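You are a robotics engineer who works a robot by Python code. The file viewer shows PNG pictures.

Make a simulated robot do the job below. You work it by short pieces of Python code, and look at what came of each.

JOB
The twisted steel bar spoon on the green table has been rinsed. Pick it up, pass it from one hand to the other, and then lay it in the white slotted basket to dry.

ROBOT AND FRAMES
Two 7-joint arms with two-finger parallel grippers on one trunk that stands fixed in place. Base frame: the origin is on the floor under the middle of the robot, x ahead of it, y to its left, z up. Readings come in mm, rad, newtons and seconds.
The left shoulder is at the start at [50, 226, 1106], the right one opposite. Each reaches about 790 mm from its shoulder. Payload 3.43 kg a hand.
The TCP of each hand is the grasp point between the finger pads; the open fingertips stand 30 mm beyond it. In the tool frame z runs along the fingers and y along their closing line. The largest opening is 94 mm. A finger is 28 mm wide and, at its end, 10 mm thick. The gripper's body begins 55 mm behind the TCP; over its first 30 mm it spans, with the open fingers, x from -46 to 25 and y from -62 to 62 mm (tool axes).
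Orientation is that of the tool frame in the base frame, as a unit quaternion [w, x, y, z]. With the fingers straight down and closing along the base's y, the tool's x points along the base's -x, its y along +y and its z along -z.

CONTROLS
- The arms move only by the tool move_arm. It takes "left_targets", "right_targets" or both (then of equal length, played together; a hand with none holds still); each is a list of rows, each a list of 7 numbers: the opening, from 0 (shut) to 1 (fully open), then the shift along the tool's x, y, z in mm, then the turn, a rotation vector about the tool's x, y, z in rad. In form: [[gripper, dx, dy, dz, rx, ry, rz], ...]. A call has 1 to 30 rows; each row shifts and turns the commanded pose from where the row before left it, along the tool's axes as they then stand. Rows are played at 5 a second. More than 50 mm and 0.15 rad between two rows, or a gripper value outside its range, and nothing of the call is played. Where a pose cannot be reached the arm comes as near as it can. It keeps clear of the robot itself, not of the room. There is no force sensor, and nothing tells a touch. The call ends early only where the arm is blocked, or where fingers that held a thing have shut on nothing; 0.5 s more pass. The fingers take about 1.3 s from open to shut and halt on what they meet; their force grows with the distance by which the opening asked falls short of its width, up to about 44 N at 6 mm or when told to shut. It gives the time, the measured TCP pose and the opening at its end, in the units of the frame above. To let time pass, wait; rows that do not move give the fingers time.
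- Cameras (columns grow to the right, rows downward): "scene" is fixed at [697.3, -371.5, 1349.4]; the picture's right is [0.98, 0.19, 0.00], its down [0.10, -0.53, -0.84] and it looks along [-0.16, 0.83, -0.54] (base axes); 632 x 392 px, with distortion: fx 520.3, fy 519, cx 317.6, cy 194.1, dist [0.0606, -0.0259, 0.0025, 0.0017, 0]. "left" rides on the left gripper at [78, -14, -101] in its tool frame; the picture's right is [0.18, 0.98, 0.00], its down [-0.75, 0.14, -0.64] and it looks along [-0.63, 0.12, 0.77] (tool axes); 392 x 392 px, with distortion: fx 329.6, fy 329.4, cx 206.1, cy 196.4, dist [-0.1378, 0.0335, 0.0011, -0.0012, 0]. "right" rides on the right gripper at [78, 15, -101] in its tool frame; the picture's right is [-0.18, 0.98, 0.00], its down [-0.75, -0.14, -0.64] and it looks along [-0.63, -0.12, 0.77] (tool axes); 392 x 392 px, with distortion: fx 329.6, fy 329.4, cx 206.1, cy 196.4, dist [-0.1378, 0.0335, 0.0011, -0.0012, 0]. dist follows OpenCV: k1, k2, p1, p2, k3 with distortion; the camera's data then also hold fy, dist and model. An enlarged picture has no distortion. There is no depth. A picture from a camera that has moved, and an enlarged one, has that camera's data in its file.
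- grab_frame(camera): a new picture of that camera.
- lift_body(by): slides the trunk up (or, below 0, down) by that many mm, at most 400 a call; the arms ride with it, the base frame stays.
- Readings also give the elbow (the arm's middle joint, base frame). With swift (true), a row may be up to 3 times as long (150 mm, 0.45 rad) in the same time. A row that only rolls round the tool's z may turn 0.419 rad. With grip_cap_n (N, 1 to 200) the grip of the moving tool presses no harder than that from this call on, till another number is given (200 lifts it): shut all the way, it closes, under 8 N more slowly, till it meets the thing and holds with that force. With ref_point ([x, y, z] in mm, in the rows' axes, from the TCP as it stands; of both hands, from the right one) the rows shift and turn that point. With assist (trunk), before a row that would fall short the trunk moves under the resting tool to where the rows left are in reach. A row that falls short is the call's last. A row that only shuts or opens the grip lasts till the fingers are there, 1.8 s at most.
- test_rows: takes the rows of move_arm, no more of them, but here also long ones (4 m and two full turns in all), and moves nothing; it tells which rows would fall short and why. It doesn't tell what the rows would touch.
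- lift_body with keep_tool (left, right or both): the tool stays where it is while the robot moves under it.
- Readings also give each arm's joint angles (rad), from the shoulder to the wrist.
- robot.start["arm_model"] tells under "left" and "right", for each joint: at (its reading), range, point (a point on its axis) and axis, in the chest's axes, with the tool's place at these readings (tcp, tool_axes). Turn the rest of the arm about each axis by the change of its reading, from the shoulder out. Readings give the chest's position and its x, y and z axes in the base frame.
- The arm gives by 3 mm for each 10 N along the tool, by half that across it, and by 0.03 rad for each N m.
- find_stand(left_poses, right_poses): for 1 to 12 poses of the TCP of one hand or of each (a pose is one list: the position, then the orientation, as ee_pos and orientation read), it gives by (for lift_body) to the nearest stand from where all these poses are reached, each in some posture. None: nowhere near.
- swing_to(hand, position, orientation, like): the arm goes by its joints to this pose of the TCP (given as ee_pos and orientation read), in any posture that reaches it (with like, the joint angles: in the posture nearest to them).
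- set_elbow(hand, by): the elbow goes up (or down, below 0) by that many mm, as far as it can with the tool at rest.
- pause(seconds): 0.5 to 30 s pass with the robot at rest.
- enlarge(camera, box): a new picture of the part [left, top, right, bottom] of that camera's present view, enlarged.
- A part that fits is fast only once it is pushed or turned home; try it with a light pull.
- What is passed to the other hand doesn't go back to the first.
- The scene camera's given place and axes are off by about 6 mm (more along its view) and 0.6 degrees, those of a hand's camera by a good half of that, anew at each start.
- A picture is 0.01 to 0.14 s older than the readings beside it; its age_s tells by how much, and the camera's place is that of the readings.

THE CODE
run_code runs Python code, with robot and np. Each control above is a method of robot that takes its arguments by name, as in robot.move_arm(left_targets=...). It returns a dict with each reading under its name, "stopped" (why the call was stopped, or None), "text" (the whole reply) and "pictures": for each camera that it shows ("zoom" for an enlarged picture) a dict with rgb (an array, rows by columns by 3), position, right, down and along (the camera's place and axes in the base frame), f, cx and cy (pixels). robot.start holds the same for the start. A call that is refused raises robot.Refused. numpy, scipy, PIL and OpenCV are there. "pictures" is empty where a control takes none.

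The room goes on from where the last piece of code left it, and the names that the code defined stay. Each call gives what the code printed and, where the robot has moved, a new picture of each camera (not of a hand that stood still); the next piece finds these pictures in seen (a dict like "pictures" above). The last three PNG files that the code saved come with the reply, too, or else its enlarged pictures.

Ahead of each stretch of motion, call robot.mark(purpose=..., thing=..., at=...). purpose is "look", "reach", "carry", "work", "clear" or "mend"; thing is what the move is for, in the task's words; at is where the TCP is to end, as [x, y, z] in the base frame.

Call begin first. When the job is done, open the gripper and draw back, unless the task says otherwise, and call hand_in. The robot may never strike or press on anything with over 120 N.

Request:
begin()

```text
The code runs in /workdir/runs/start0.
t: 0.0
left_ee_pos: [309.4, 381.6, 1015.6]
left_orientation: [0.0, 0.0, 1.0, 0.0]
left_width: 94.0
left_joint angles: [0.25, 1.719, 0.035, 2.154, 1.85, -1.726, 0.588]
left_elbow: [58.2, 525.3, 1153.6]
right_ee_pos: [405.8, 55.7, 1014.7]
right_orientation: [0.0, 0.0, 1.0, -0.001]
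right_width: 94.3
right_joint angles: [1.63, 0.056, -1.319, 1.499, -1.529, 1.829, -1.684]
right_elbow: [352.6, -219.9, 1128.5]
trunk travel left (down, up): [-133.0, 133.0]
chest position: [0.4, -0.2, 1107.1]
chest axes: [[1.0, 0.0, 0.0], [0.0, 1.0, 0.0], [0.0, 0.0, 1.0]]
at 0 s; pictures: scene, right, left
```

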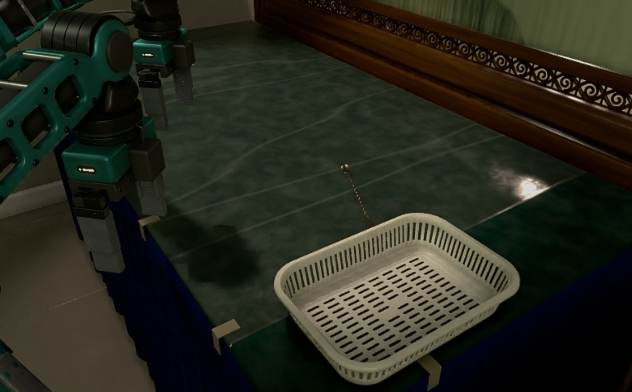

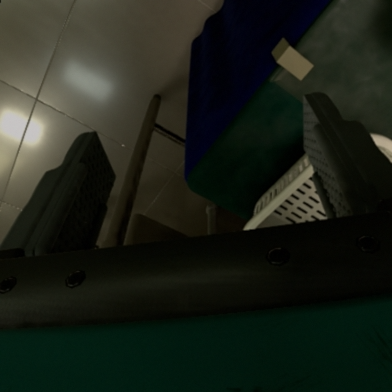

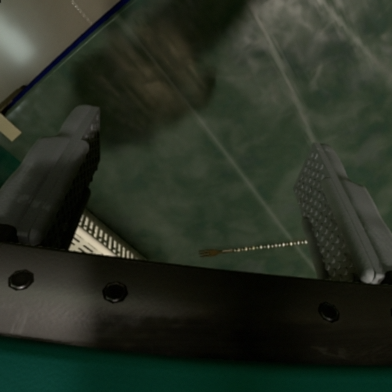

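```python
import numpy as np, cv2
from PIL import Image
S=robot.start
print(S.keys())
for k,v in S['pictures'].items():
    print(k,{a:(b if a!='rgb' else b.shape) for a,b in v.items()})
print(S['arm_model'])
z1=robot.enlarge(camera='scene',box=[310,145,410,245])
z2=robot.enlarge(camera='left',box=[185,180,325,320])
print(z1['text']); print({a:(b if a!='rgb' else b.shape) for a,b in z1['pictures']['zoom'].items()})
print({a:(b if a!='rgb' else b.shape) for a,b in z2['pictures']['zoom'].items()})
```

```text
dict_keys(['stopped', 'text', 't', 'left_ee_pos', 'left_orientation', 'left_width', 'left_joint angles', 'left_elbow', 'right_ee_pos', 'right_orientation', 'right_width', 'right_joint angles', 'right_elbow', 'trunk travel left (down, up)', 'chest position', 'chest axes', 'pictures', 'arm_model'])
scene {'position': array([ 697.3, -371.5, 1349.4]), 'right': array([0.982, 0.189, 0.   ]), 'down': array([ 0.1019, -0.5296, -0.8421]), 'along': array([-0.1591,  0.8269, -0.5394]), 'f': 520.3, 'cx': 317.6, 'cy': 194.1, 'fy': 519.0, 'dist': array([ 0.0606, -0.0259,  0.0025,  0.0017,  0.    ]), 'model': 'radial', 'age_s': 0.093, 'rgb': (392, 632, 3)}
right {'position': array([ 327.5,   72. , 1115.6]), 'right': array([1.849e-01, 9.827e-01, 1.000e-04]), 'down': array([ 0.7537, -0.1419,  0.6417]), 'along': array([ 0.6306, -0.1187, -0.767 ]), 'f': 329.6, 'cx': 206.1, 'cy': 196.4, 'fy': 329.4, 'dist': array([-0.1378,  0.0335,  0.0011, -0.0012,  0.    ]), 'model': 'radial', 'age_s': 0.047, 'rgb': (392, 392, 3)}
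left {'position': array([ 230.9,  366.9, 1116.1]), 'right': array([-1.829e-01,  9.831e-01,  1.000e-04]), 'down': array([0.7541, 0.1402, 0.6416]), 'along': array([ 0.6308,  0.1175, -0.7671]), 'f': 329.6, 'cx': 206.1, 'cy': 196.4, 'fy': 329.4, 'dist': array([-0.1378,  0.0335,  0.0011, -0.0012,  0.    ]), 'model': 'radial', 'age_s': 0.049, 'rgb': (392, 392, 3)}
{'left': {'at': [0.24888, 1.71863, 0.03456, 2.15339, 1.85057, -1.72613, 0.58853], 'range': [[-1.15192, 2.96706], [-0.40143, 2.56563], [-2.56563, 2.56563], [0.03491, 2.51327], [-2.86234, 2.86234], [-2.00713, 2.00713], [-3.00197, 3.00197]], 'point': [[50.0, 161.2, 0.0], [50.0, 225.6, 0.0], [46.7, 315.8, 13.0], [58.2, 526.0, 48.9], [145.4, 490.9, 69.0], [309.7, 381.2, 99.9], [309.7, 381.2, 44.9]], 'axis': [[0.0, -1.0, 0.0], [0.9692, 0.0, 0.2464], [0.0363, -0.9891, -0.1427], [0.2771, 0.1472, -0.9495], [-0.8217, 0.5485, -0.1547], [-0.5552, -0.8317, -0.0001], [0.0, -0.0001, 1.0]], 'slides': [False, False, False, False, False, False, False], 'tcp': [309.7, 381.2, -90.1], 'tool_axes': [[-1.0, 0.0001, 0.0], [0.0001, 1.0, 0.0001], [0.0, 0.0001, -1.0]]}, 'right': {'at': [1.63031, 0.0555, -1.31947, 1.49924, -1.52804, 1.82876, -1.68494], 'range': [[-1.15192, 2.96706], [-0.40143, 2.56563], [-2.56563, 2.56563], [0.03491, 2.51327], [-2.86234, 2.86234], [-2.00713, 2.00713], [-3.00197, 3.00197]], 'point': [[50.0, -161.2, 0.0], [50.0, -225.6, 0.0], [140.8, -230.7, 5.4], [353.6, -223.1, 23.1], [383.8, -135.3, 47.9], [405.8, 56.8, 98.9], [405.8, 56.8, 43.9]], 'axis': [[0.0, -1.0, 0.0], [0.0595, 0.0, -0.9982], [0.9967, -0.0555, 0.0594], [-0.0714, -0.2483, 0.966], [0.1101, 0.9606, 0.2551], [-0.9935, 0.1138, 0.0], [0.0, 0.0, -1.0]], 'slides': [False, False, False, False, False, False, False], 'tcp': [405.8, 56.8, -91.1], 'tool_axes': [[-1.0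, -0.0001, 0.0], [-0.0001, 1.0, 0.0], [0.0, 0.0, -1.0]]}}
3.89 times; it has an f, cx and cy of its own
{'position': array([ 697.3, -371.5, 1349.4]), 'right': array([0.982, 0.189, 0.   ]), 'down': array([ 0.1019, -0.5296, -0.8421]), 'along': array([-0.1591,  0.8269, -0.5394]), 'f': 2022.7, 'cx': 151.4, 'cy': 191.3, 'age_s': 0.093, 'rgb': (389, 632, 3)}
{'position': array([ 230.9,  366.9, 1116.1]), 'right': array([-1.829e-01,  9.831e-01,  1.000e-04]), 'down': array([0.7541, 0.1402, 0.6416]), 'along': array([ 0.6308,  0.1175, -0.7671]), 'f': 889.6, 'cx': 58.0, 'cy': 45.3, 'age_s': 0.049, 'rgb': (392, 392, 3)}
at 0 s; pictures: 002_zoom.png, 003_zoom.png
```

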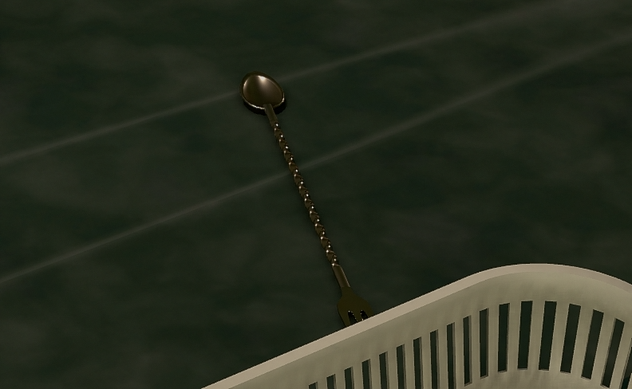

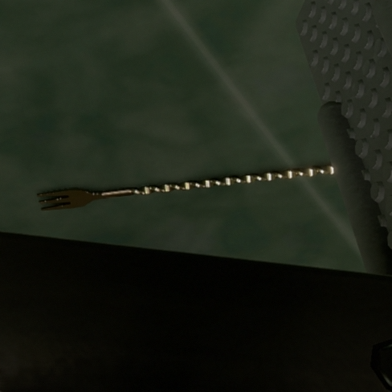

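```python
from scipy.spatial.transform import Rotation as Rot
def ray(p,u,v):
    if 'dist' in p and p.get('dist') is not None:
        K=np.array([[p['f'],0,p['cx']],[0,p.get('fy',p['f']),p['cy']],[0,0,1]])
        x,y=cv2.undistortPoints(np.array([[[u,v]]],float),K,np.array(p['dist']))[0,0]
    else:
        x,y=(u-p['cx'])/p['f'],(v-p['cy'])/p['f']
    d=x*p['right']+y*p['down']+p['along']
    return np.array(p['position'],float),d/np.linalg.norm(d)
def tri(*rays):
    A=np.zeros((3,3));b=np.zeros(3)
    for o,d in rays:
        M=np.eye(3)-np.outer(d,d);A+=M;b+=M@o
    X=np.linalg.solve(A,b)
    return X,[float(np.linalg.norm(np.cross(X-o,d))) for o,d in rays]
def onz(r,z):
    o,d=r;return o+d*(z-o[2])/d[2]
def proj(p,X):
    X=np.array(X,float)-p['position']
    x,y,z=X@p['right'],X@p['down'],X@p['along']
    if 'dist' in p and p.get('dist') is not None:
        K=np.array([[p['f'],0,p['cx']],[0,p.get('fy',p['f']),p['cy']],[0,0,1]])
        return cv2.projectPoints(np.array([[x,y,z]]),np.zeros(3),np.zeros(3),K,np.array(p['dist']))[0][0,0]
    return np.array([p['cx']+p['f']*x/z,p['cy']+p['f']*y/z])
def save(p,name,s=2,g=0.6):
    a=(255*(p['rgb']/255.)**g).astype(np.uint8)
    Image.fromarray(a).resize((int(a.shape[1]*s),int(a.shape[0]*s)),Image.LANCZOS).save(name)
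np.set_printoptions(precision=3,suppress=True)
Z1=z1['pictures']['zoom'];Z2=z2['pictures']['zoom']
print(tri(ray(Z1,345,288),ray(Z2,100,195)))
print(tri(ray(Z1,336,265),ray(Z2,135,191)))
P=S['pictures']
save(P['scene'],'a.png');save(P['left'],'b.png');save(P['right'],'c.png')
```

```text
(array([636.426, 467.781, 757.53 ]), [1.5442493708246505, 1.5442493708245486])
(array([629.561, 488.075, 756.973]), [1.5447563666246447, 1.5447563666244912])
at 0 s; pictures: a.png, b.png, c.png
```

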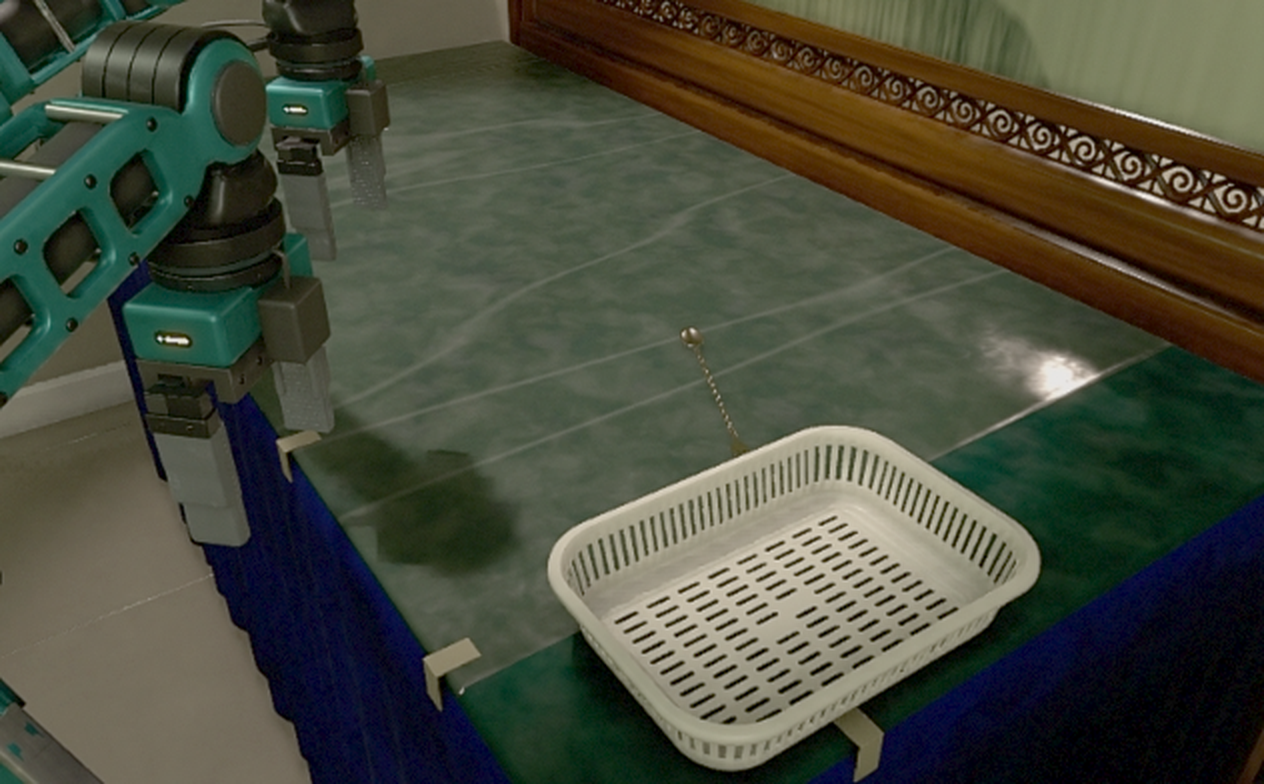

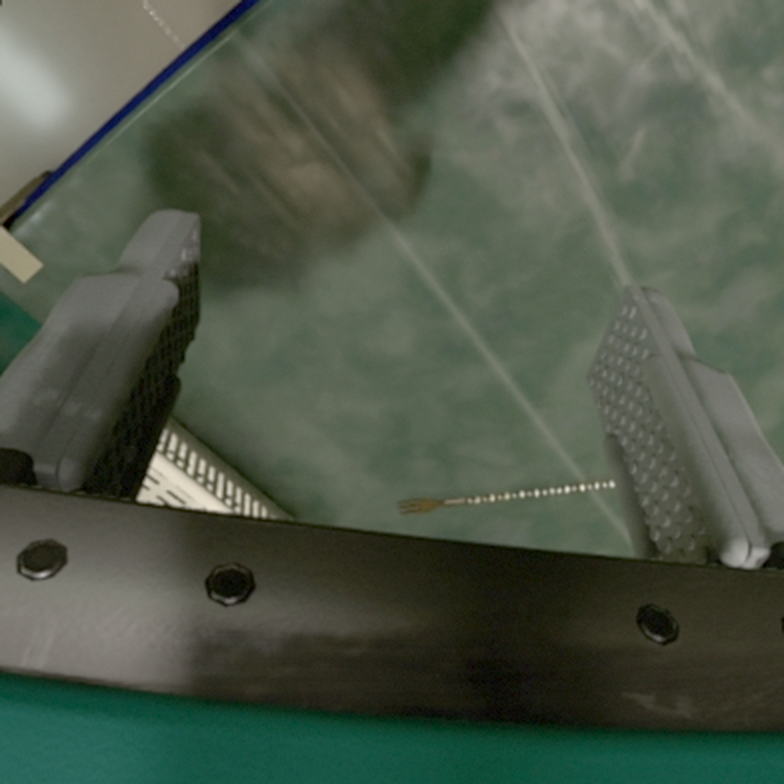

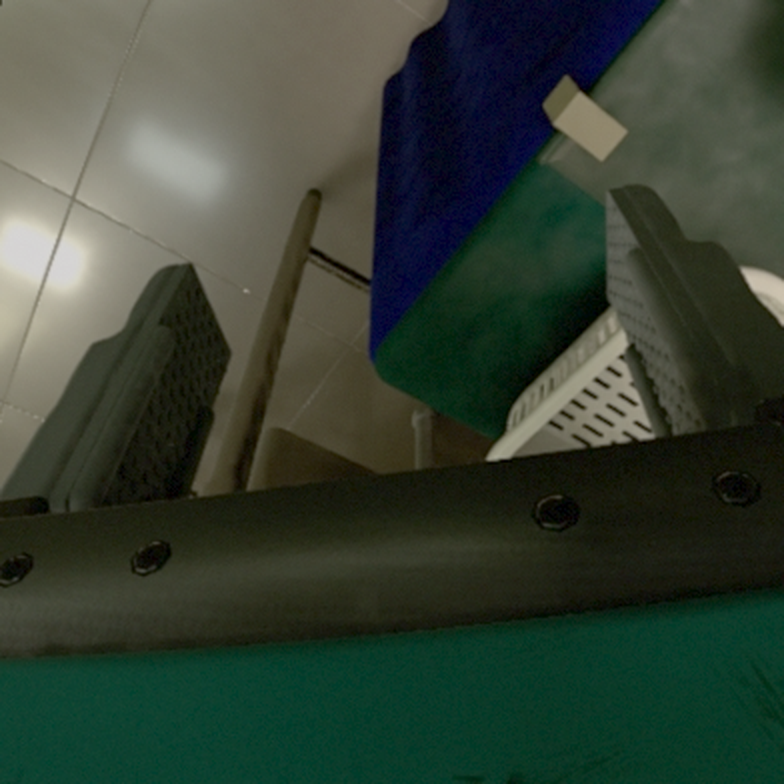

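```python
T1=robot.enlarge(camera='scene',box=[195,305,265,365])['pictures']['zoom']
T2=robot.enlarge(camera='right',box=[255,25,330,100])['pictures']['zoom']
T3=robot.enlarge(camera='left',box=[0,80,70,150])['pictures']['zoom']
save(T1,'a.png',1.5);save(T2,'b.png',1.5);save(T3,'c.png',1.5)
```

```text
at 0 s; pictures: a.png, b.png, c.png
```

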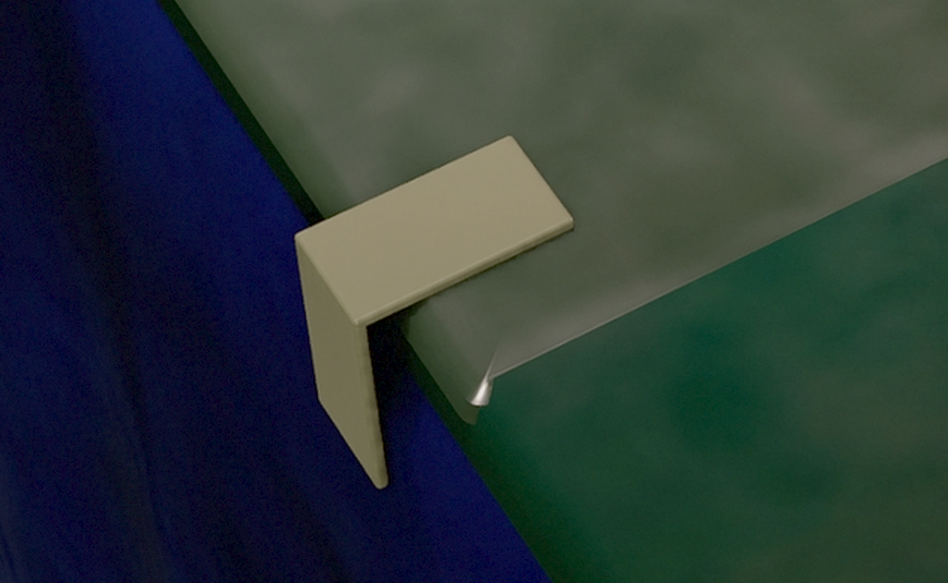

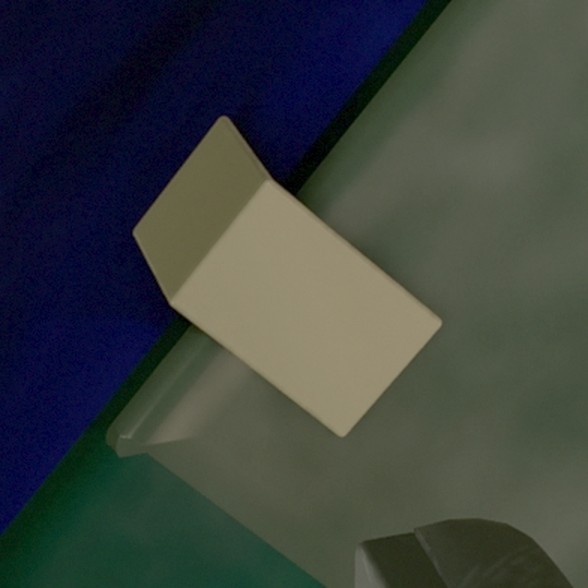

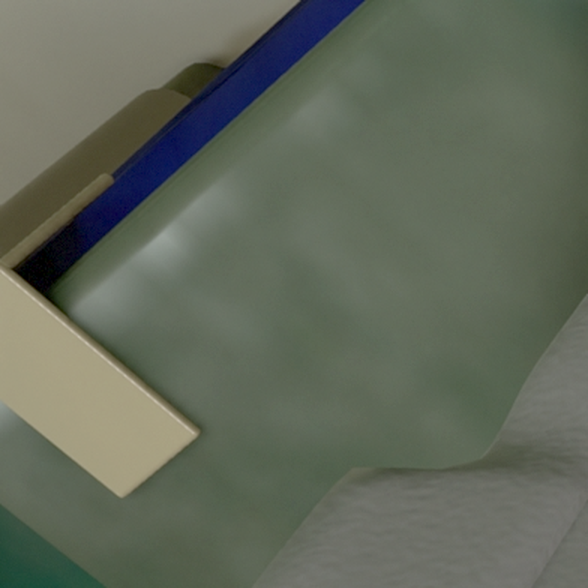

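```python
s=1.5
for a,b,c in [((511,136),(442,321),(198,431)),((573,220),(343,437),(122,496))]:
    r=[ray(T1,a[0]/s,a[1]/s),ray(T2,b[0]/s,b[1]/s),ray(T3,c[0]/s,c[1]/s)]
    print(tri(*r),tri(r[1],r[2]),tri(r[0],r[2]),tri(r[0],r[1]),sep='\n');print()
for a,b in [((297,236),(269,179)),((359,322),(171,302))]:
    print(tri(ray(T1,a[0]/s,a[1]/s),ray(T2,b[0]/s,b[1]/s)))
for n,(u,v) in dict(bowltip=(252,72),bowlc=(262,91),bowlneck=(269,107),tw0=(276,125),tw1=(336,265),neck=(345,288)).items():
    print(n,onz(ray(Z1,u,v),757))
print('fork tip',onz(ray(Z2,38,201),757), onz(ray(Z2,333,170),757))
B1=robot.enlarge(camera='scene',box=[260,200,530,392])['pictures']['zoom']
B2=robot.enlarge(camera='right',box=[230,110,392,260])['pictures']['zoom']
B3=robot.enlarge(camera='left',box=[55,185,155,285])['pictures']['zoom']
save(B1,'a.png',2,0.8);save(B2,'b.png',2,0.8);save(B3,'c.png',2,0.8)
```

```text
(array([463.169, 168.874, 753.542]), [1.3324583499472544, 1.816778050603697, 3.0982749294787877])
(array([463.902, 169.244, 753.243]), [2.442748658660231, 2.442748658660313])
(array([464.037, 168.935, 754.154]), [2.182085042075878, 2.1820850420758457])
(array([461.788, 168.557, 752.566]), [0.15330528959165504, 0.15330528959168335])

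(array([478.36 , 153.853, 753.813]), [1.4703758704223713, 1.816913948094157, 3.207758865805668])
(array([479.06 , 154.291, 753.708]), [2.4965396509003708, 2.4965396509003317])
(array([479.262, 153.82 , 754.445]), [2.2958029053801563, 2.295802905380073])
(array([476.95 , 153.584, 752.673]), [0.04782527505446449, 0.047825275054603766])

(array([436.144, 142.69 , 752.508]), [0.10155956497868954, 0.10155956497870644])
(array([451.336, 127.908, 752.439]), [0.1672199246093531, 0.16721992460942034])
bowltip [556.655 677.906 757.   ]
bowlc [565.81  656.416 757.   ]
bowlneck [572.485 638.686 757.   ]
tw0 [579.296 619.197 757.   ]
tw1 [628.96  485.642 757.   ]
neck [635.738 466.188 757.   ]
fork tip [651.47  432.674 757.   ] [591.503 600.803 757.   ]
at 0 s; pictures: a.png, b.png, c.png
```

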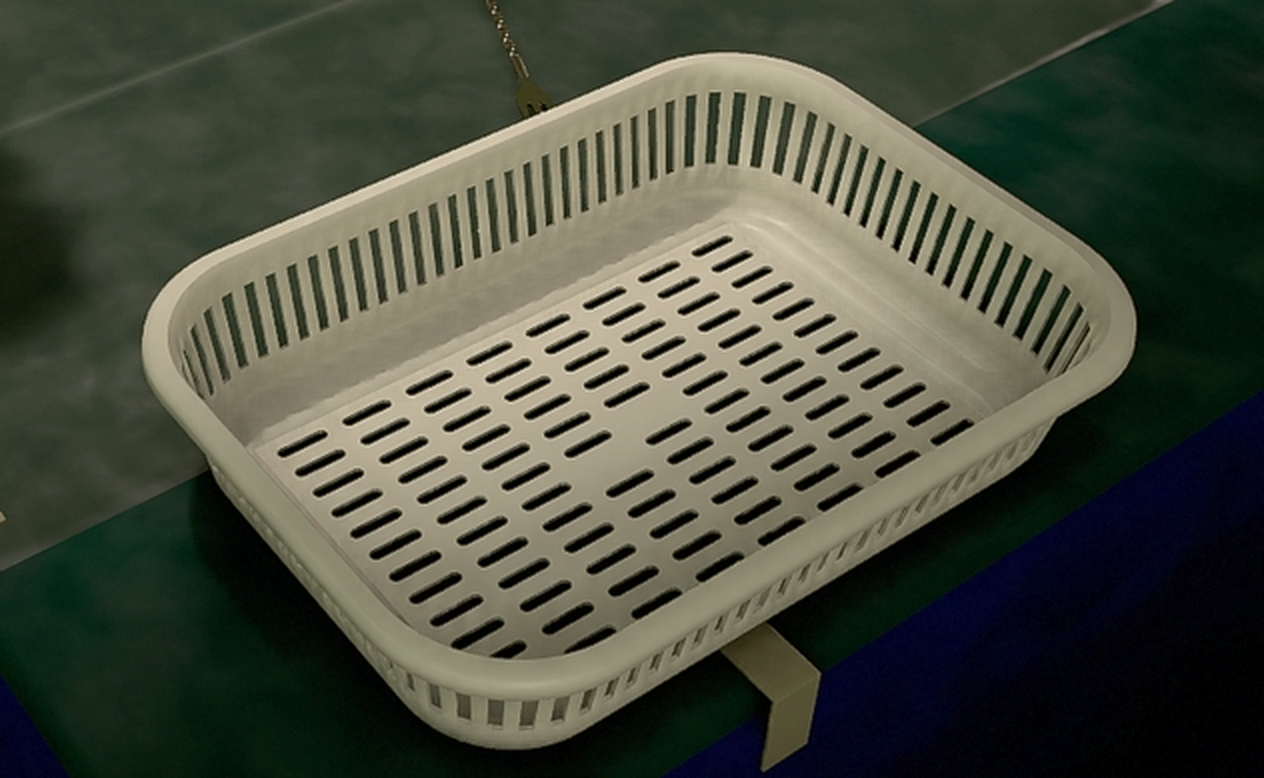

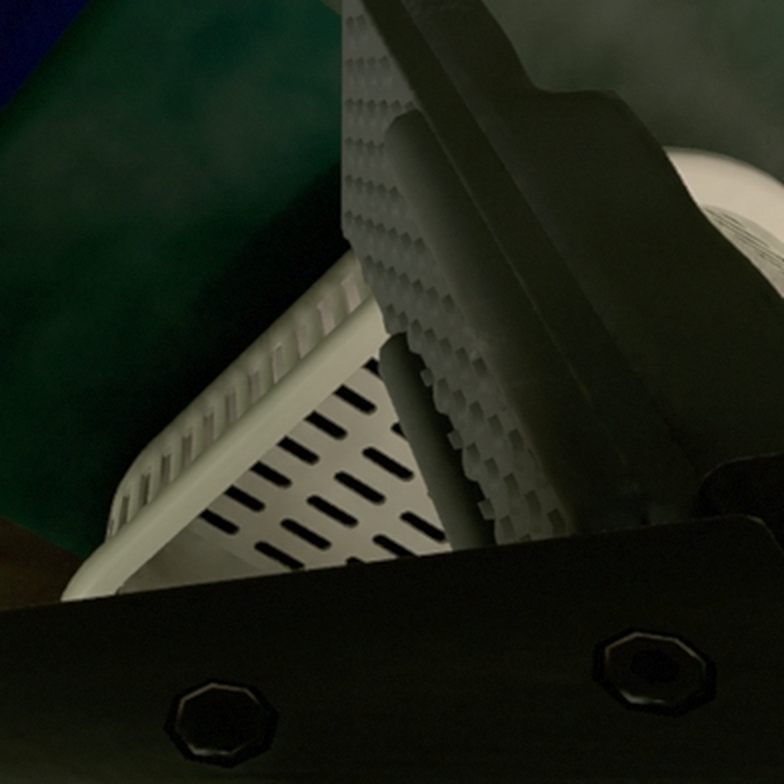

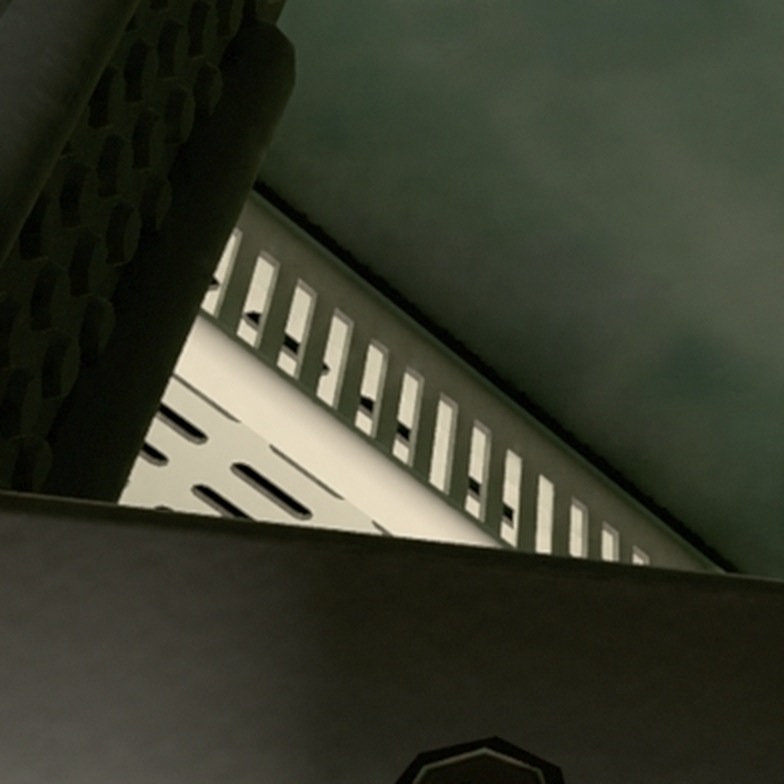

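```python
for n,(u,v) in dict(c=(628,438),s1=(302,445),s2=(712,246),s3=(952,431),s4=(478,633),fl1=(245,447),fl2=(745,205),fl3=(1000,410)).items():
    print(n,onz(ray(B1,u/2,v/2),755))
for z in (810,820,830):
  print(z)
  for n,(u,v) in dict(a=(215,243),b=(660,66),c=(830,75),d=(1110,258),e=(1090,395),f=(610,675),g=(410,670),h=(155,390)).items():
    print(n,onz(ray(B1,u/2,v/2),z))
  print('L',[onz(ray(B3,u/2,v/2),z) for u,v in [(200,315),(490,545)]])
  print('R',[onz(ray(B2,u/2,v/2),z) for u,v in [(110,540),(370,295)]])
# top-down view
def topdown(p,z,x0,x1,y0,y1,res=1.0,g=0.7):
    xs=np.arange(x1,x0,-res);ys=np.arange(y1,y0,-res)
    X,Y=np.meshgrid(xs,ys,indexing='ij')
    Q=np.stack([X,Y,np.full_like(X,z)],-1).reshape(-1,3)-p['position']
    C=np.stack([Q@p['right'],Q@p['down'],Q@p['along']],-1)
    K=np.array([[p['f'],0,p['cx']],[0,p.get('fy',p['f']),p['cy']],[0,0,1]])
    uv=cv2.projectPoints(C,np.zeros(3),np.zeros(3),K,np.array(p.get('dist',np.zeros(5))))[0].reshape(X.shape+(2,)).astype(np.float32)
    im=cv2.remap(p['rgb'],uv[...,0],uv[...,1],cv2.INTER_CUBIC)
    return (255*(im/255.)**g).astype(np.uint8)
im=topdown(P['scene'],752,100,1100,-200,900)
for x in range(100,1101,100):
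    cv2.line(im,(0,1100-x),(1100,1100-x),(255,255,0),1);cv2.putText(im,str(x),(0,1100-x-2),0,0.4,(255,255,0))
for y in range(-200,901,100):
    cv2.line(im,(900-y,0),(900-y,1000),(255,255,0),1);cv2.putText(im,str(y),(900-y+2,12),0,0.4,(255,255,0))
Image.fromarray(im).save('a.png')
```

```text
c [701.558 237.051 755.   ]
s1 [578.359 209.533 755.   ]
s2 [729.285 359.542 755.   ]
s3 [824.943 264.635 755.   ]
s4 [656.581 132.225 755.   ]
fl1 [557.005 204.341 755.   ]
fl2 [742.638 390.795 755.   ]
fl3 [844.126 280.015 755.   ]
810
a [534.27  256.795 810.   ]
b [699.293 411.912 810.   ]
c [772.908 419.086 810.   ]
d [878.932 313.897 810.   ]
e [862.911 233.69  810.   ]
f [702.732  77.137 810.   ]
g [641.378  67.274 810.   ]
h [531.915 172.59  810.   ]
L [array([563.591, 255.866, 810.   ]), array([617.693, 306.689, 810.   ])]
R [array([623.315,  78.882, 810.   ]), array([552.306, 149.395, 810.   ])]
820
a [537.292 245.147 820.   ]
b [699.256 397.388 820.   ]
c [771.506 404.429 820.   ]
d [875.565 301.191 820.   ]
e [859.841 222.47  820.   ]
f [702.631  68.82  820.   ]
g [642.415  59.139 820.   ]
h [534.981 162.503 820.   ]
L [array([552.722, 259.493, 820.   ]), array([605.057, 308.656, 820.   ])]
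R [array([613.635,  78.656, 820.   ]), array([544.95 , 146.863, 820.   ])]
830
a [540.315 233.499 830.   ]
b [699.219 382.864 830.   ]
c [770.104 389.773 830.   ]
d [872.197 288.484 830.   ]
e [856.771 211.25  830.   ]
f [702.531  60.503 830.   ]
g [643.452  51.005 830.   ]
h [538.047 152.416 830.   ]
L [array([541.854, 263.121, 830.   ]), array([592.42 , 310.623, 830.   ])]
R [array([603.955,  78.431, 830.   ]), array([537.594, 144.33 , 830.   ])]
at 0 s; pictures: a.png
```

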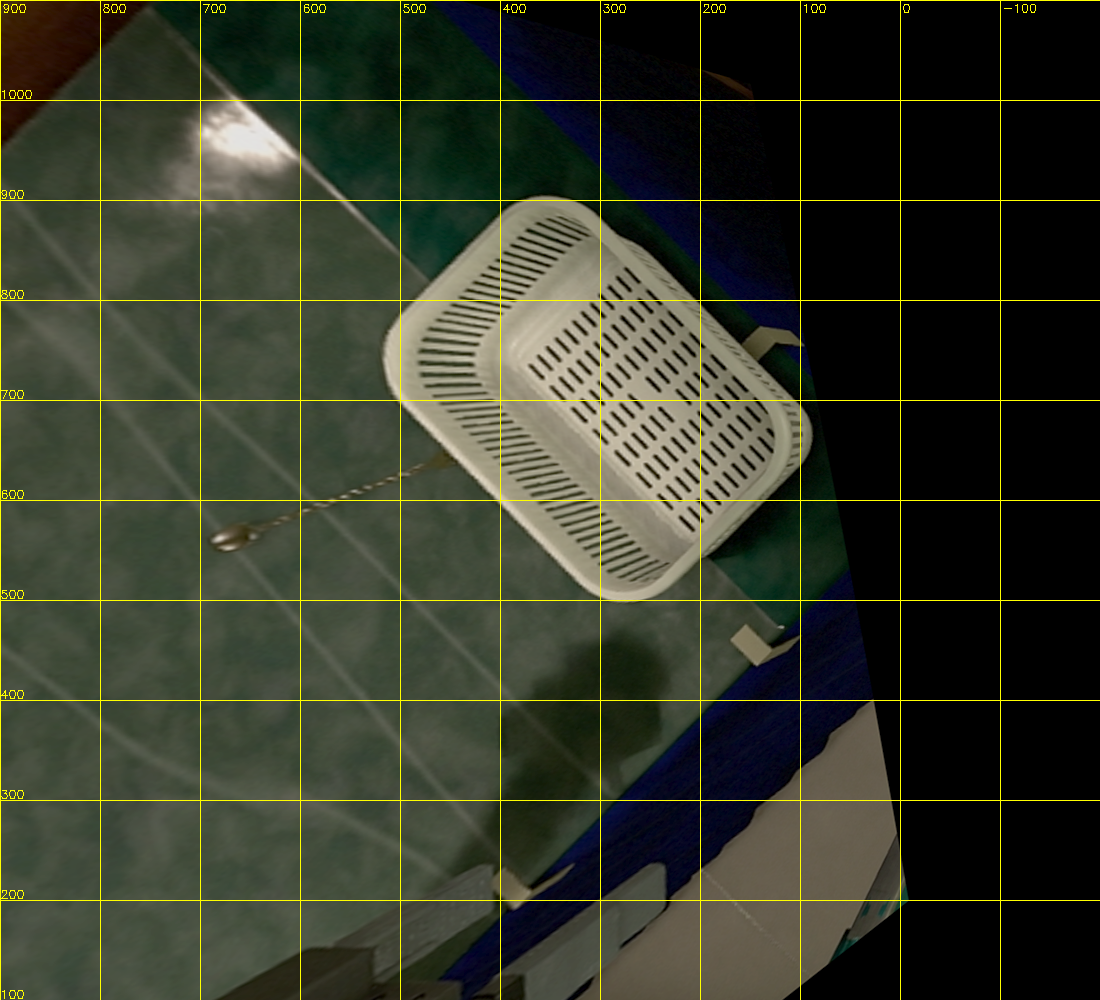

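```python
from scipy.optimize import least_squares, minimize
AM=S['arm_model']
def fk(side,q,chest):
    m=AM[side];R=np.eye(3);t=np.zeros(3);pts=[]
    for i in range(7):
        p=np.array(m['point'][i]);a=np.array(m['axis'][i]);a=a/np.linalg.norm(a)
        pts.append(R@p+t+chest)
        Ri=Rot.from_rotvec(a*(q[i]-m['at'][i])).as_matrix()
        t=t+R@(p-Ri@p);R=R@Ri
    return R@np.array(m['tcp'])+t+chest,R@np.array(m['tool_axes']).T,np.array(pts)
for e in (0.035,0.1,0.2,0.3,0.4,0.5,0.6,0.7):
    q=list(AM['left']['at']);q[3]=e
    p,R,pts=fk('left',q,np.zeros(3));print(e,np.linalg.norm(pts[5]-pts[1]))
def q2R(q): return Rot.from_quat([q[1],q[2],q[3],q[0]]).as_matrix()
def R2q(R):
    x=Rot.from_matrix(R).as_quat();return [float(x[3]),float(x[0]),float(x[1]),float(x[2])]
def pose(p,R): return [float(v) for v in p]+R2q(R)
sd=np.array([-0.355,0.935,0]);sd/=np.linalg.norm(sd)
def leftR(th,sd=sd):
    n=np.array([sd[1],-sd[0],0]);n/=np.linalg.norm(n)
    dn=np.cross(sd,n)
    z=dn*np.cos(th)+n*np.sin(th)
    return np.stack([sd,np.cross(z,sd),z],1)
for g in ([622,508,751],[604,555,751],[590,592,751]):
  for th in (8,10,11,12,13,14,15,16,18,20):
    R=leftR(np.radians(th));p=np.array(g)-30*R[:,2]
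    r=robot.find_stand(left_poses=[pose(p,R)])
    print(g,th,round(np.linalg.norm((p-190*R[:,2])[:2]-[50,226]),1),r['text'][:120].replace('\n',' '))
G1=robot.enlarge(camera='scene',box=[20,110,200,290])['pictures']['zoom']
G2=robot.enlarge(camera='scene',box=[70,195,175,285])['pictures']['zoom']
G3=robot.enlarge(camera='left',box=[20,90,130,200])['pictures']['zoom']
print(proj(G1,P['right']['position'])*2)
save(G1,'a.png',2,0.5);save(G2,'b.png',2,0.5);save(G3,'c.png',2,0.5)
```

```text
0.035 598.3898627501906
0.1 599.032866971471
0.2 598.7870083696396
0.3 597.044896631962
0.4 593.8108896704758
0.5 589.0930775007221
0.6 582.9032622101104
0.7 575.2569287493267
[622, 508, 751] 8 607.3 by: None
[622, 508, 751] 10 599.7 by: None
[622, 508, 751] 11 596.0 by: None
[622, 508, 751] 12 592.2 by: None
[622, 508, 751] 13 588.5 by: None
[622, 508, 751] 14 584.8 by: None
[622, 508, 751] 15 581.1 by: None
[622, 508, 751] 16 577.4 by: None
[622, 508, 751] 18 570.1 by: None
[622, 508, 751] 20 562.9 by: -100.0
[604, 555, 751] 8 614.2 by: None
[604, 555, 751] 10 606.7 by: None
[604, 555, 751] 11 603.0 by: None
[604, 555, 751] 12 599.3 by: None
[604, 555, 751] 13 595.6 by: None
[604, 555, 751] 14 592.0 by: None
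[604, 555, 751] 15 588.3 by: None
[604, 555, 751] 16 584.7 by: None
[604, 555, 751] 18 577.5 by: None
[604, 555, 751] 20 570.4 by: None
[590, 592, 751] 8 622.6 by: None
[590, 592, 751] 10 615.2 by: None
[590, 592, 751] 11 611.6 by: None
[590, 592, 751] 12 607.9 by: None
[590, 592, 751] 13 604.3 by: None
[590, 592, 751] 14 600.7 by: None
[590, 592, 751] 15 597.1 by: None
[590, 592, 751] 16 593.5 by: None
[590, 592, 751] 18 586.4 by: None
[590, 592, 751] 20 579.4 by: None
[243.466  55.376]
at 0 s; pictures: scene, a.png, b.png, c.png
```

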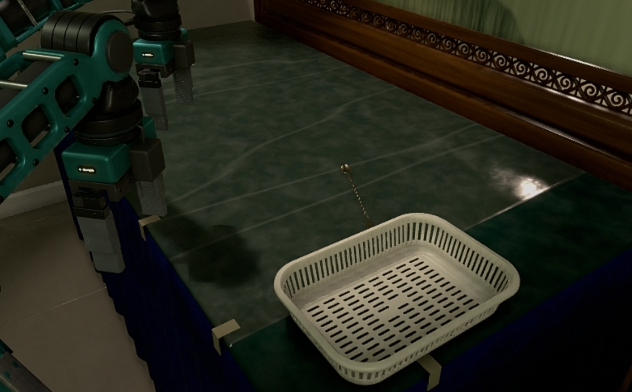

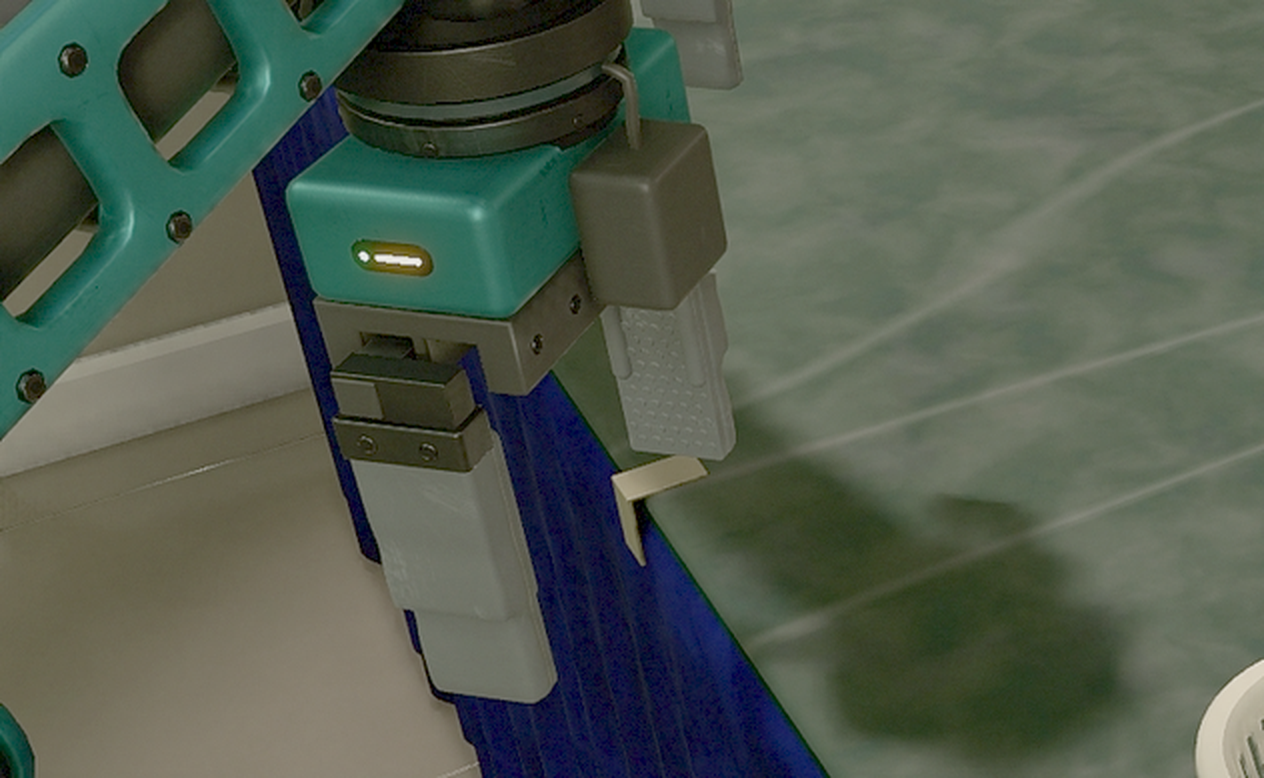

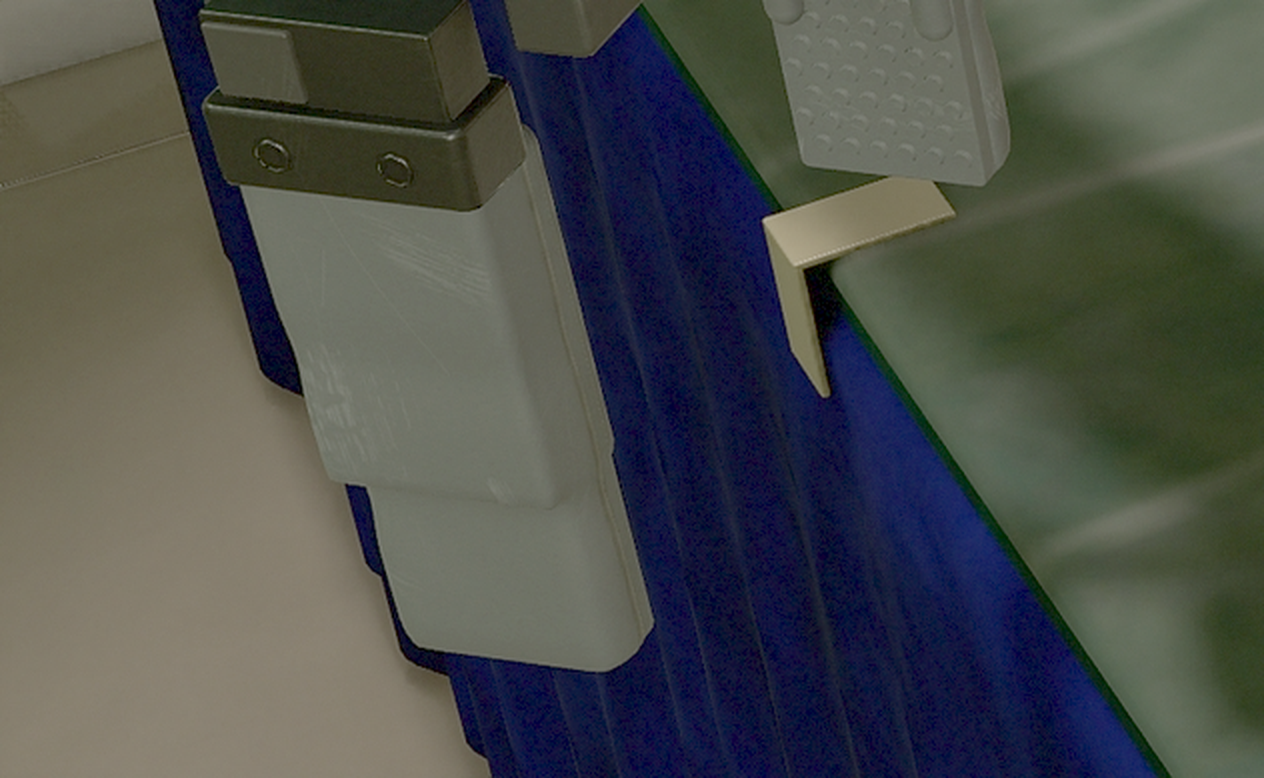

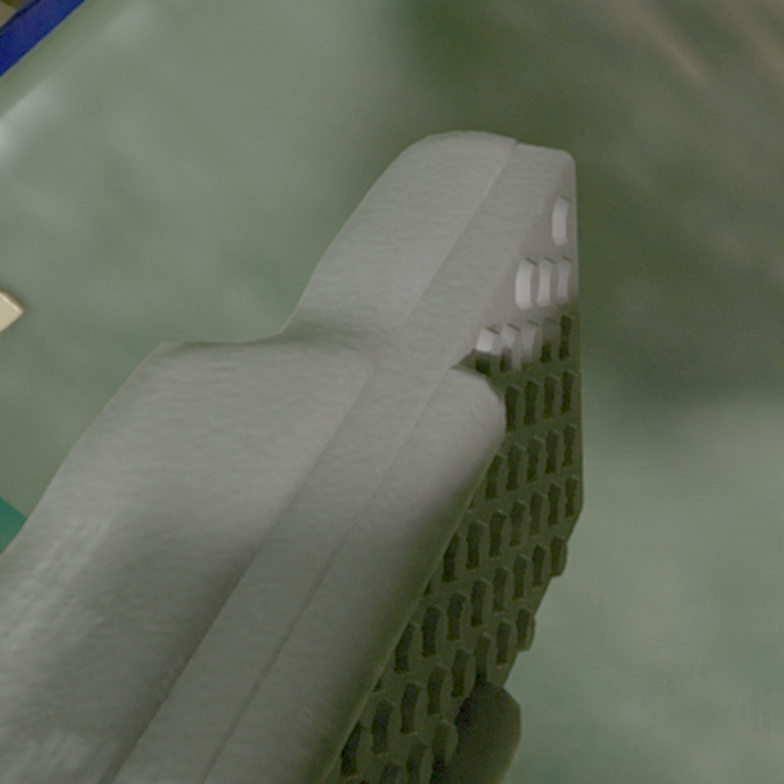

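```python
def rows_from(p0,R0,poses,grips):
    rows=[];p=np.array(p0,float);R=R0
    for (p1,R1),g in zip(poses,grips):
        d=R.T@(np.array(p1)-p);rv=Rot.from_matrix(R.T@R1).as_rotvec()
        rows.append([float(g)]+[float(v) for v in d]+[float(v) for v in rv]);p=np.array(p1,float);R=R1
    return rows
pL0=np.array(S['left_ee_pos']);RL0=q2R(S['left_orientation'])
pR0=np.array(S['right_ee_pos']);RR0=q2R(S['right_orientation'])
for g in ([622,508,751],[604,555,751]):
  for th in (11,13,14,15,16,17,18,20,22):
    R=leftR(np.radians(th));p=np.array(g)-30*R[:,2]+[0,0,130]
    r=robot.test_rows(left_targets=rows_from(pL0,RL0,[(p-80*R[:,2],R),(p,R)],[.5,.5]))
    print(g,th,round(np.linalg.norm((p-190*R[:,2])[:2]-[50,226]),1),r['text'][:400].replace('\n',' '))
print(r.keys())
```

```text
[622, 508, 751] 11 596.0 left hand would fall short: row 2 (row 2: joint 1, 2 at its end (1 is at the shoulder); short by 69.0 mm and 0.0 rad; another posture of the arm reaches the last pose; with assist the robot looks for a place from which the rows are in reach)
[622, 508, 751] 13 588.5 left hand would fall short: row 2 (row 2: joint 1, 2 at its end (1 is at the shoulder); short by 41.0 mm and 0.0 rad; another posture of the arm reaches the last pose; with assist the robot looks for a place from which the rows are in reach)
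[622, 508, 751] 14 584.8 left hand would fall short: row 2 (row 2: joint 1, 2 at its end (1 is at the shoulder); short by 31.0 mm and 0.0 rad; another posture of the arm reaches the last pose; with assist the robot looks for a place from which the rows are in reach)
[622, 508, 751] 15 581.1 left hand would fall short: row 2 (row 2: joint 1, 2 at its end (1 is at the shoulder); short by 21.0 mm and 0.0 rad; another posture of the arm reaches the last pose; with assist the robot looks for a place from which the rows are in reach)
[622, 508, 751] 16 577.4 left hand would fall short: row 2 (row 2: joint 1, 2 at its end (1 is at the shoulder); short by 17.0 mm and 0.0 rad; another posture of the arm reaches the last pose; with assist the robot looks for a place from which the rows are in reach)
[622, 508, 751] 17 573.7 left hand would fall short: row 2 (row 2: joint 1, 2 at its end (1 is at the shoulder); short by 11.0 mm and 0.0 rad; another posture of the arm reaches the last pose; with assist the robot looks for a place from which the rows are in reach)
[622, 508, 751] 18 570.1 left hand would fall short: row 2 (row 2: joint 1, 2 at its end (1 is at the shoulder); short by 5.0 mm and 0.0 rad; another posture of the arm reaches the last pose; with assist the robot looks for a place from which the rows are in reach)
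[622, 508, 751] 20 562.9 every row is in reach
[622, 508, 751] 22 555.8 every row is in reach
[604, 555, 751] 11 603.0 left hand would fall short: row 1, 2 (row 1: joint 1 at its end (1 is at the shoulder); short by 6.0 mm and 0.017 rad; no clear posture reaches the last pose from here; it does with the tool turned by [0.471, -0.209, 0.07] rad about the base axes; with assist the robot looks for a place from which the rows are in reach)
[604, 555, 751] 13 595.6 left hand would fall short: row 2 (row 2: joint 1, 2, 5 at its end (1 is at the shoulder); short by 49.0 mm and 0.0 rad; another posture of the arm reaches the last pose; with assist the robot looks for a place from which the rows are in reach)
[604, 555, 751] 14 592.0 left hand would fall short: row 2 (row 2: joint 1, 2, 5 at its end (1 is at the shoulder); short by 38.0 mm and 0.0 rad; another posture of the arm reaches the last pose; with assist the robot looks for a place from which the rows are in reach)
[604, 555, 751] 15 588.3 left hand would fall short: row 2 (row 2: joint 1, 2, 5 at its end (1 is at the shoulder); short by 29.0 mm and 0.0 rad; another posture of the arm reaches the last pose; with assist the robot looks for a place from which the rows are in reach)
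[604, 555, 751] 16 584.7 left hand would fall short: row 2 (row 2: joint 1, 2, 5 at its end (1 is at the shoulder); short by 21.0 mm and 0.0 rad; another posture of the arm reaches the last pose; with assist the robot looks for a place from which the rows are in reach)
[604, 555, 751] 17 581.1 left hand would fall short: row 2 (row 2: joint 1, 2, 5 at its end (1 is at the shoulder); short by 16.0 mm and 0.0 rad; another posture of the arm reaches the last pose; with assist the robot looks for a place from which the rows are in reach)
[604, 555, 751] 18 577.5 left hand would fall short: row 2 (row 2: joint 1, 5 at its end (1 is at the shoulder); short by 9.0 mm and 0.0 rad; another posture of the arm reaches the last pose; with assist the robot looks for a place from which the rows are in reach)
[604, 555, 751] 20 570.4 every row is in reach
[604, 555, 751] 22 563.3 every row is in reach
dict_keys(['stopped', 'text', 'every row is in reach', 'pictures'])
at 0 s; pictures: scene
```

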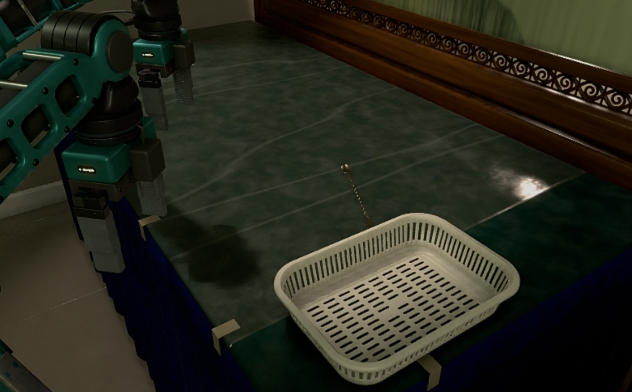

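```python
def ik(side,p,R,chest,q0,w=0.3,qpref=None):
    rg=np.array(AM[side]['range']);qpref=np.array(q0 if qpref is None else qpref)
    def f(q):
        pp,RR,_=fk(side,q,chest)
        return np.r_[pp-p,300*Rot.from_matrix(RR@R.T).as_rotvec(),w*(q-qpref)]
    s=least_squares(f,np.clip(q0,rg[:,0]+.021,rg[:,1]-.021),bounds=(rg[:,0]+.02,rg[:,1]-.02))
    return s.x,np.linalg.norm(s.fun[:6])
ch=np.array([0.4,-0.2,977.])
qL0=np.array(S['left_joint angles']);qR0=np.array(S['right_joint angles'])
print(fk('left',qL0,np.array(S['chest position']))[0],fk('right',qR0,np.array(S['chest position']))[0])
R=leftR(np.radians(13));p=np.array([612,535,751])-30*R[:,2]
rng=np.random.default_rng(0);rg=np.array(AM['left']['range'])
for k in range(12):
    q0=rng.uniform(rg[:,0],rg[:,1])
    q,e=ik('left',p,R,ch,q0,qpref=qL0)
    if e<1: print(q,round(e,2),fk('left',q,ch)[2][3])
for q3 in (-2.2,-1.8,-1.57,-1.2,-0.8,-0.4,0):
    q,e=ik('left',p,R,ch,[1.5,0.7,q3,0.4,3.14+q3,-1.4,0.]);print(q,round(e,2),fk('left',q,ch)[2][3])
```

```text
[ 310.219  380.994 1017.415] [ 406.535   56.402 1016.041]
[ 1.75   0.645 -2.546  0.433 -0.709  1.156  1.56 ] 0.0 [ 298.861  399.091 1005.235]
[ 1.388  0.683 -0.855  0.433  0.959 -1.451 -1.543] 0.01 [293.98  405.308 945.368]
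[ 1.388  0.683 -0.855  0.433  0.959 -1.451 -1.543] 0.01 [293.98  405.309 945.369]
[ 1.75   0.645 -2.546  0.433 -0.709  1.156  1.56 ] 0.0 [ 298.861  399.091 1005.235]
[ 1.388  0.683 -0.855  0.433  0.958 -1.451 -1.543] 0.01 [293.981 405.307 945.367]
[ 1.388  0.683 -0.855  0.433  0.958 -1.451 -1.543] 0.01 [293.981 405.308 945.367]
[ 1.558  0.728 -1.612  0.432  1.596 -1.315 -1.502] 0.0 [290.473 412.614 973.117]
[ 1.55   0.728 -1.581  0.432  1.57  -1.321 -1.502] 0.0 [290.433 412.636 971.912]
[ 1.546  0.728 -1.562  0.432  1.554 -1.324 -1.502] 0.0 [290.418 412.635 971.207]
[ 1.539  0.728 -1.532  0.432  1.529 -1.33  -1.502] 0.0 [290.404 412.614 970.061]
[ 1.531  0.728 -1.499  0.432  1.502 -1.336 -1.502] 0.0 [290.405 412.561 968.808]
[ 1.523  0.727 -1.466  0.432  1.474 -1.342 -1.503] 0.0 [290.424 412.477 967.549]
[ 1.515  0.726 -1.433  0.432  1.447 -1.348 -1.503] 0.0 [290.461 412.363 966.289]
at 0 s; pictures: none, as the robot has not moved
```

```python
bc=np.array([702,236.]);ba=np.radians(44.5);bu=np.array([np.cos(ba),np.sin(ba)]);bv=np.array([-bu[1],bu[0]])
def rrect(a,b,r,z,n=12):
    pts=[]
    for k,(sx,sy) in enumerate([(1,1),(-1,1),(-1,-1),(1,-1)]):
        for t in np.linspace(0,np.pi/2,n)+k*np.pi/2:
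            pts.append(np.r_[bc+bu*(sx*(a-r)+r*np.cos(t))+bv*(sy*(b-r)+r*np.sin(t)),z])
    return np.array(pts)
def canvas(p,s=2,g=0.6):
    a=(255*(p['rgb']/255.)**g).astype(np.uint8)
    return cv2.resize(a,None,fx=s,fy=s,interpolation=cv2.INTER_CUBIC)
def poly(im,p,pts,s=2,col=(255,0,0),closed=True):
    uv=np.array([(proj(p,X)+.5)*s-.5 for X in pts])
    cv2.polylines(im,[np.round(uv*8).astype(np.int32)],closed,col,1,cv2.LINE_AA,3)
def box(im,p,pos,R,x,y,z,s=2,col=(255,0,0)):
    for zz in z: poly(im,p,[pos+R@np.array([a,b,zz]) for a,b in [(x[0],y[0]),(x[1],y[0]),(x[1],y[1]),(x[0],y[1])]],s,col)
    for a in x:
        for b in y: poly(im,p,[pos+R@np.array([a,b,zz]) for zz in z],s,col,False)
im=canvas(B1,2,.9)
poly(im,B1,rrect(169,120,50,820));poly(im,B1,rrect(155,106,38,820),col=(0,0,255));poly(im,B1,rrect(131,82,15,755),col=(0,255,0));poly(im,B1,rrect(144,96,30,775),col=(255,0,255))
Image.fromarray(im).save('a.png')
im=canvas(G1)
box(im,G1,pR0,RR0,(-25,25),(-50,50),(-55,-75));box(im,G1,pR0,RR0,(-25,25),(-56,56),(-75,-105),col=(255,255,0));box(im,G1,pR0,RR0,(-46,-25),(-18,18),(-62,-102),col=(0,255,255))
box(im,G1,pR0,RR0,(-14,14),(47,57),(10,30));box(im,G1,pR0,RR0,(-14,14),(-47,-57),(10,30))
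Image.fromarray(im).save('b.png')
im=canvas(P['left'],3)
box(im,P['left'],pL0,RL0,(-14,14),(47,57),(10,30),3);box(im,P['left'],pL0,RL0,(-14,14),(-47,-57),(10,30),3)
Image.fromarray(im).save('c.png')
```

```text
at 0 s; pictures: a.png, b.png, c.png
```

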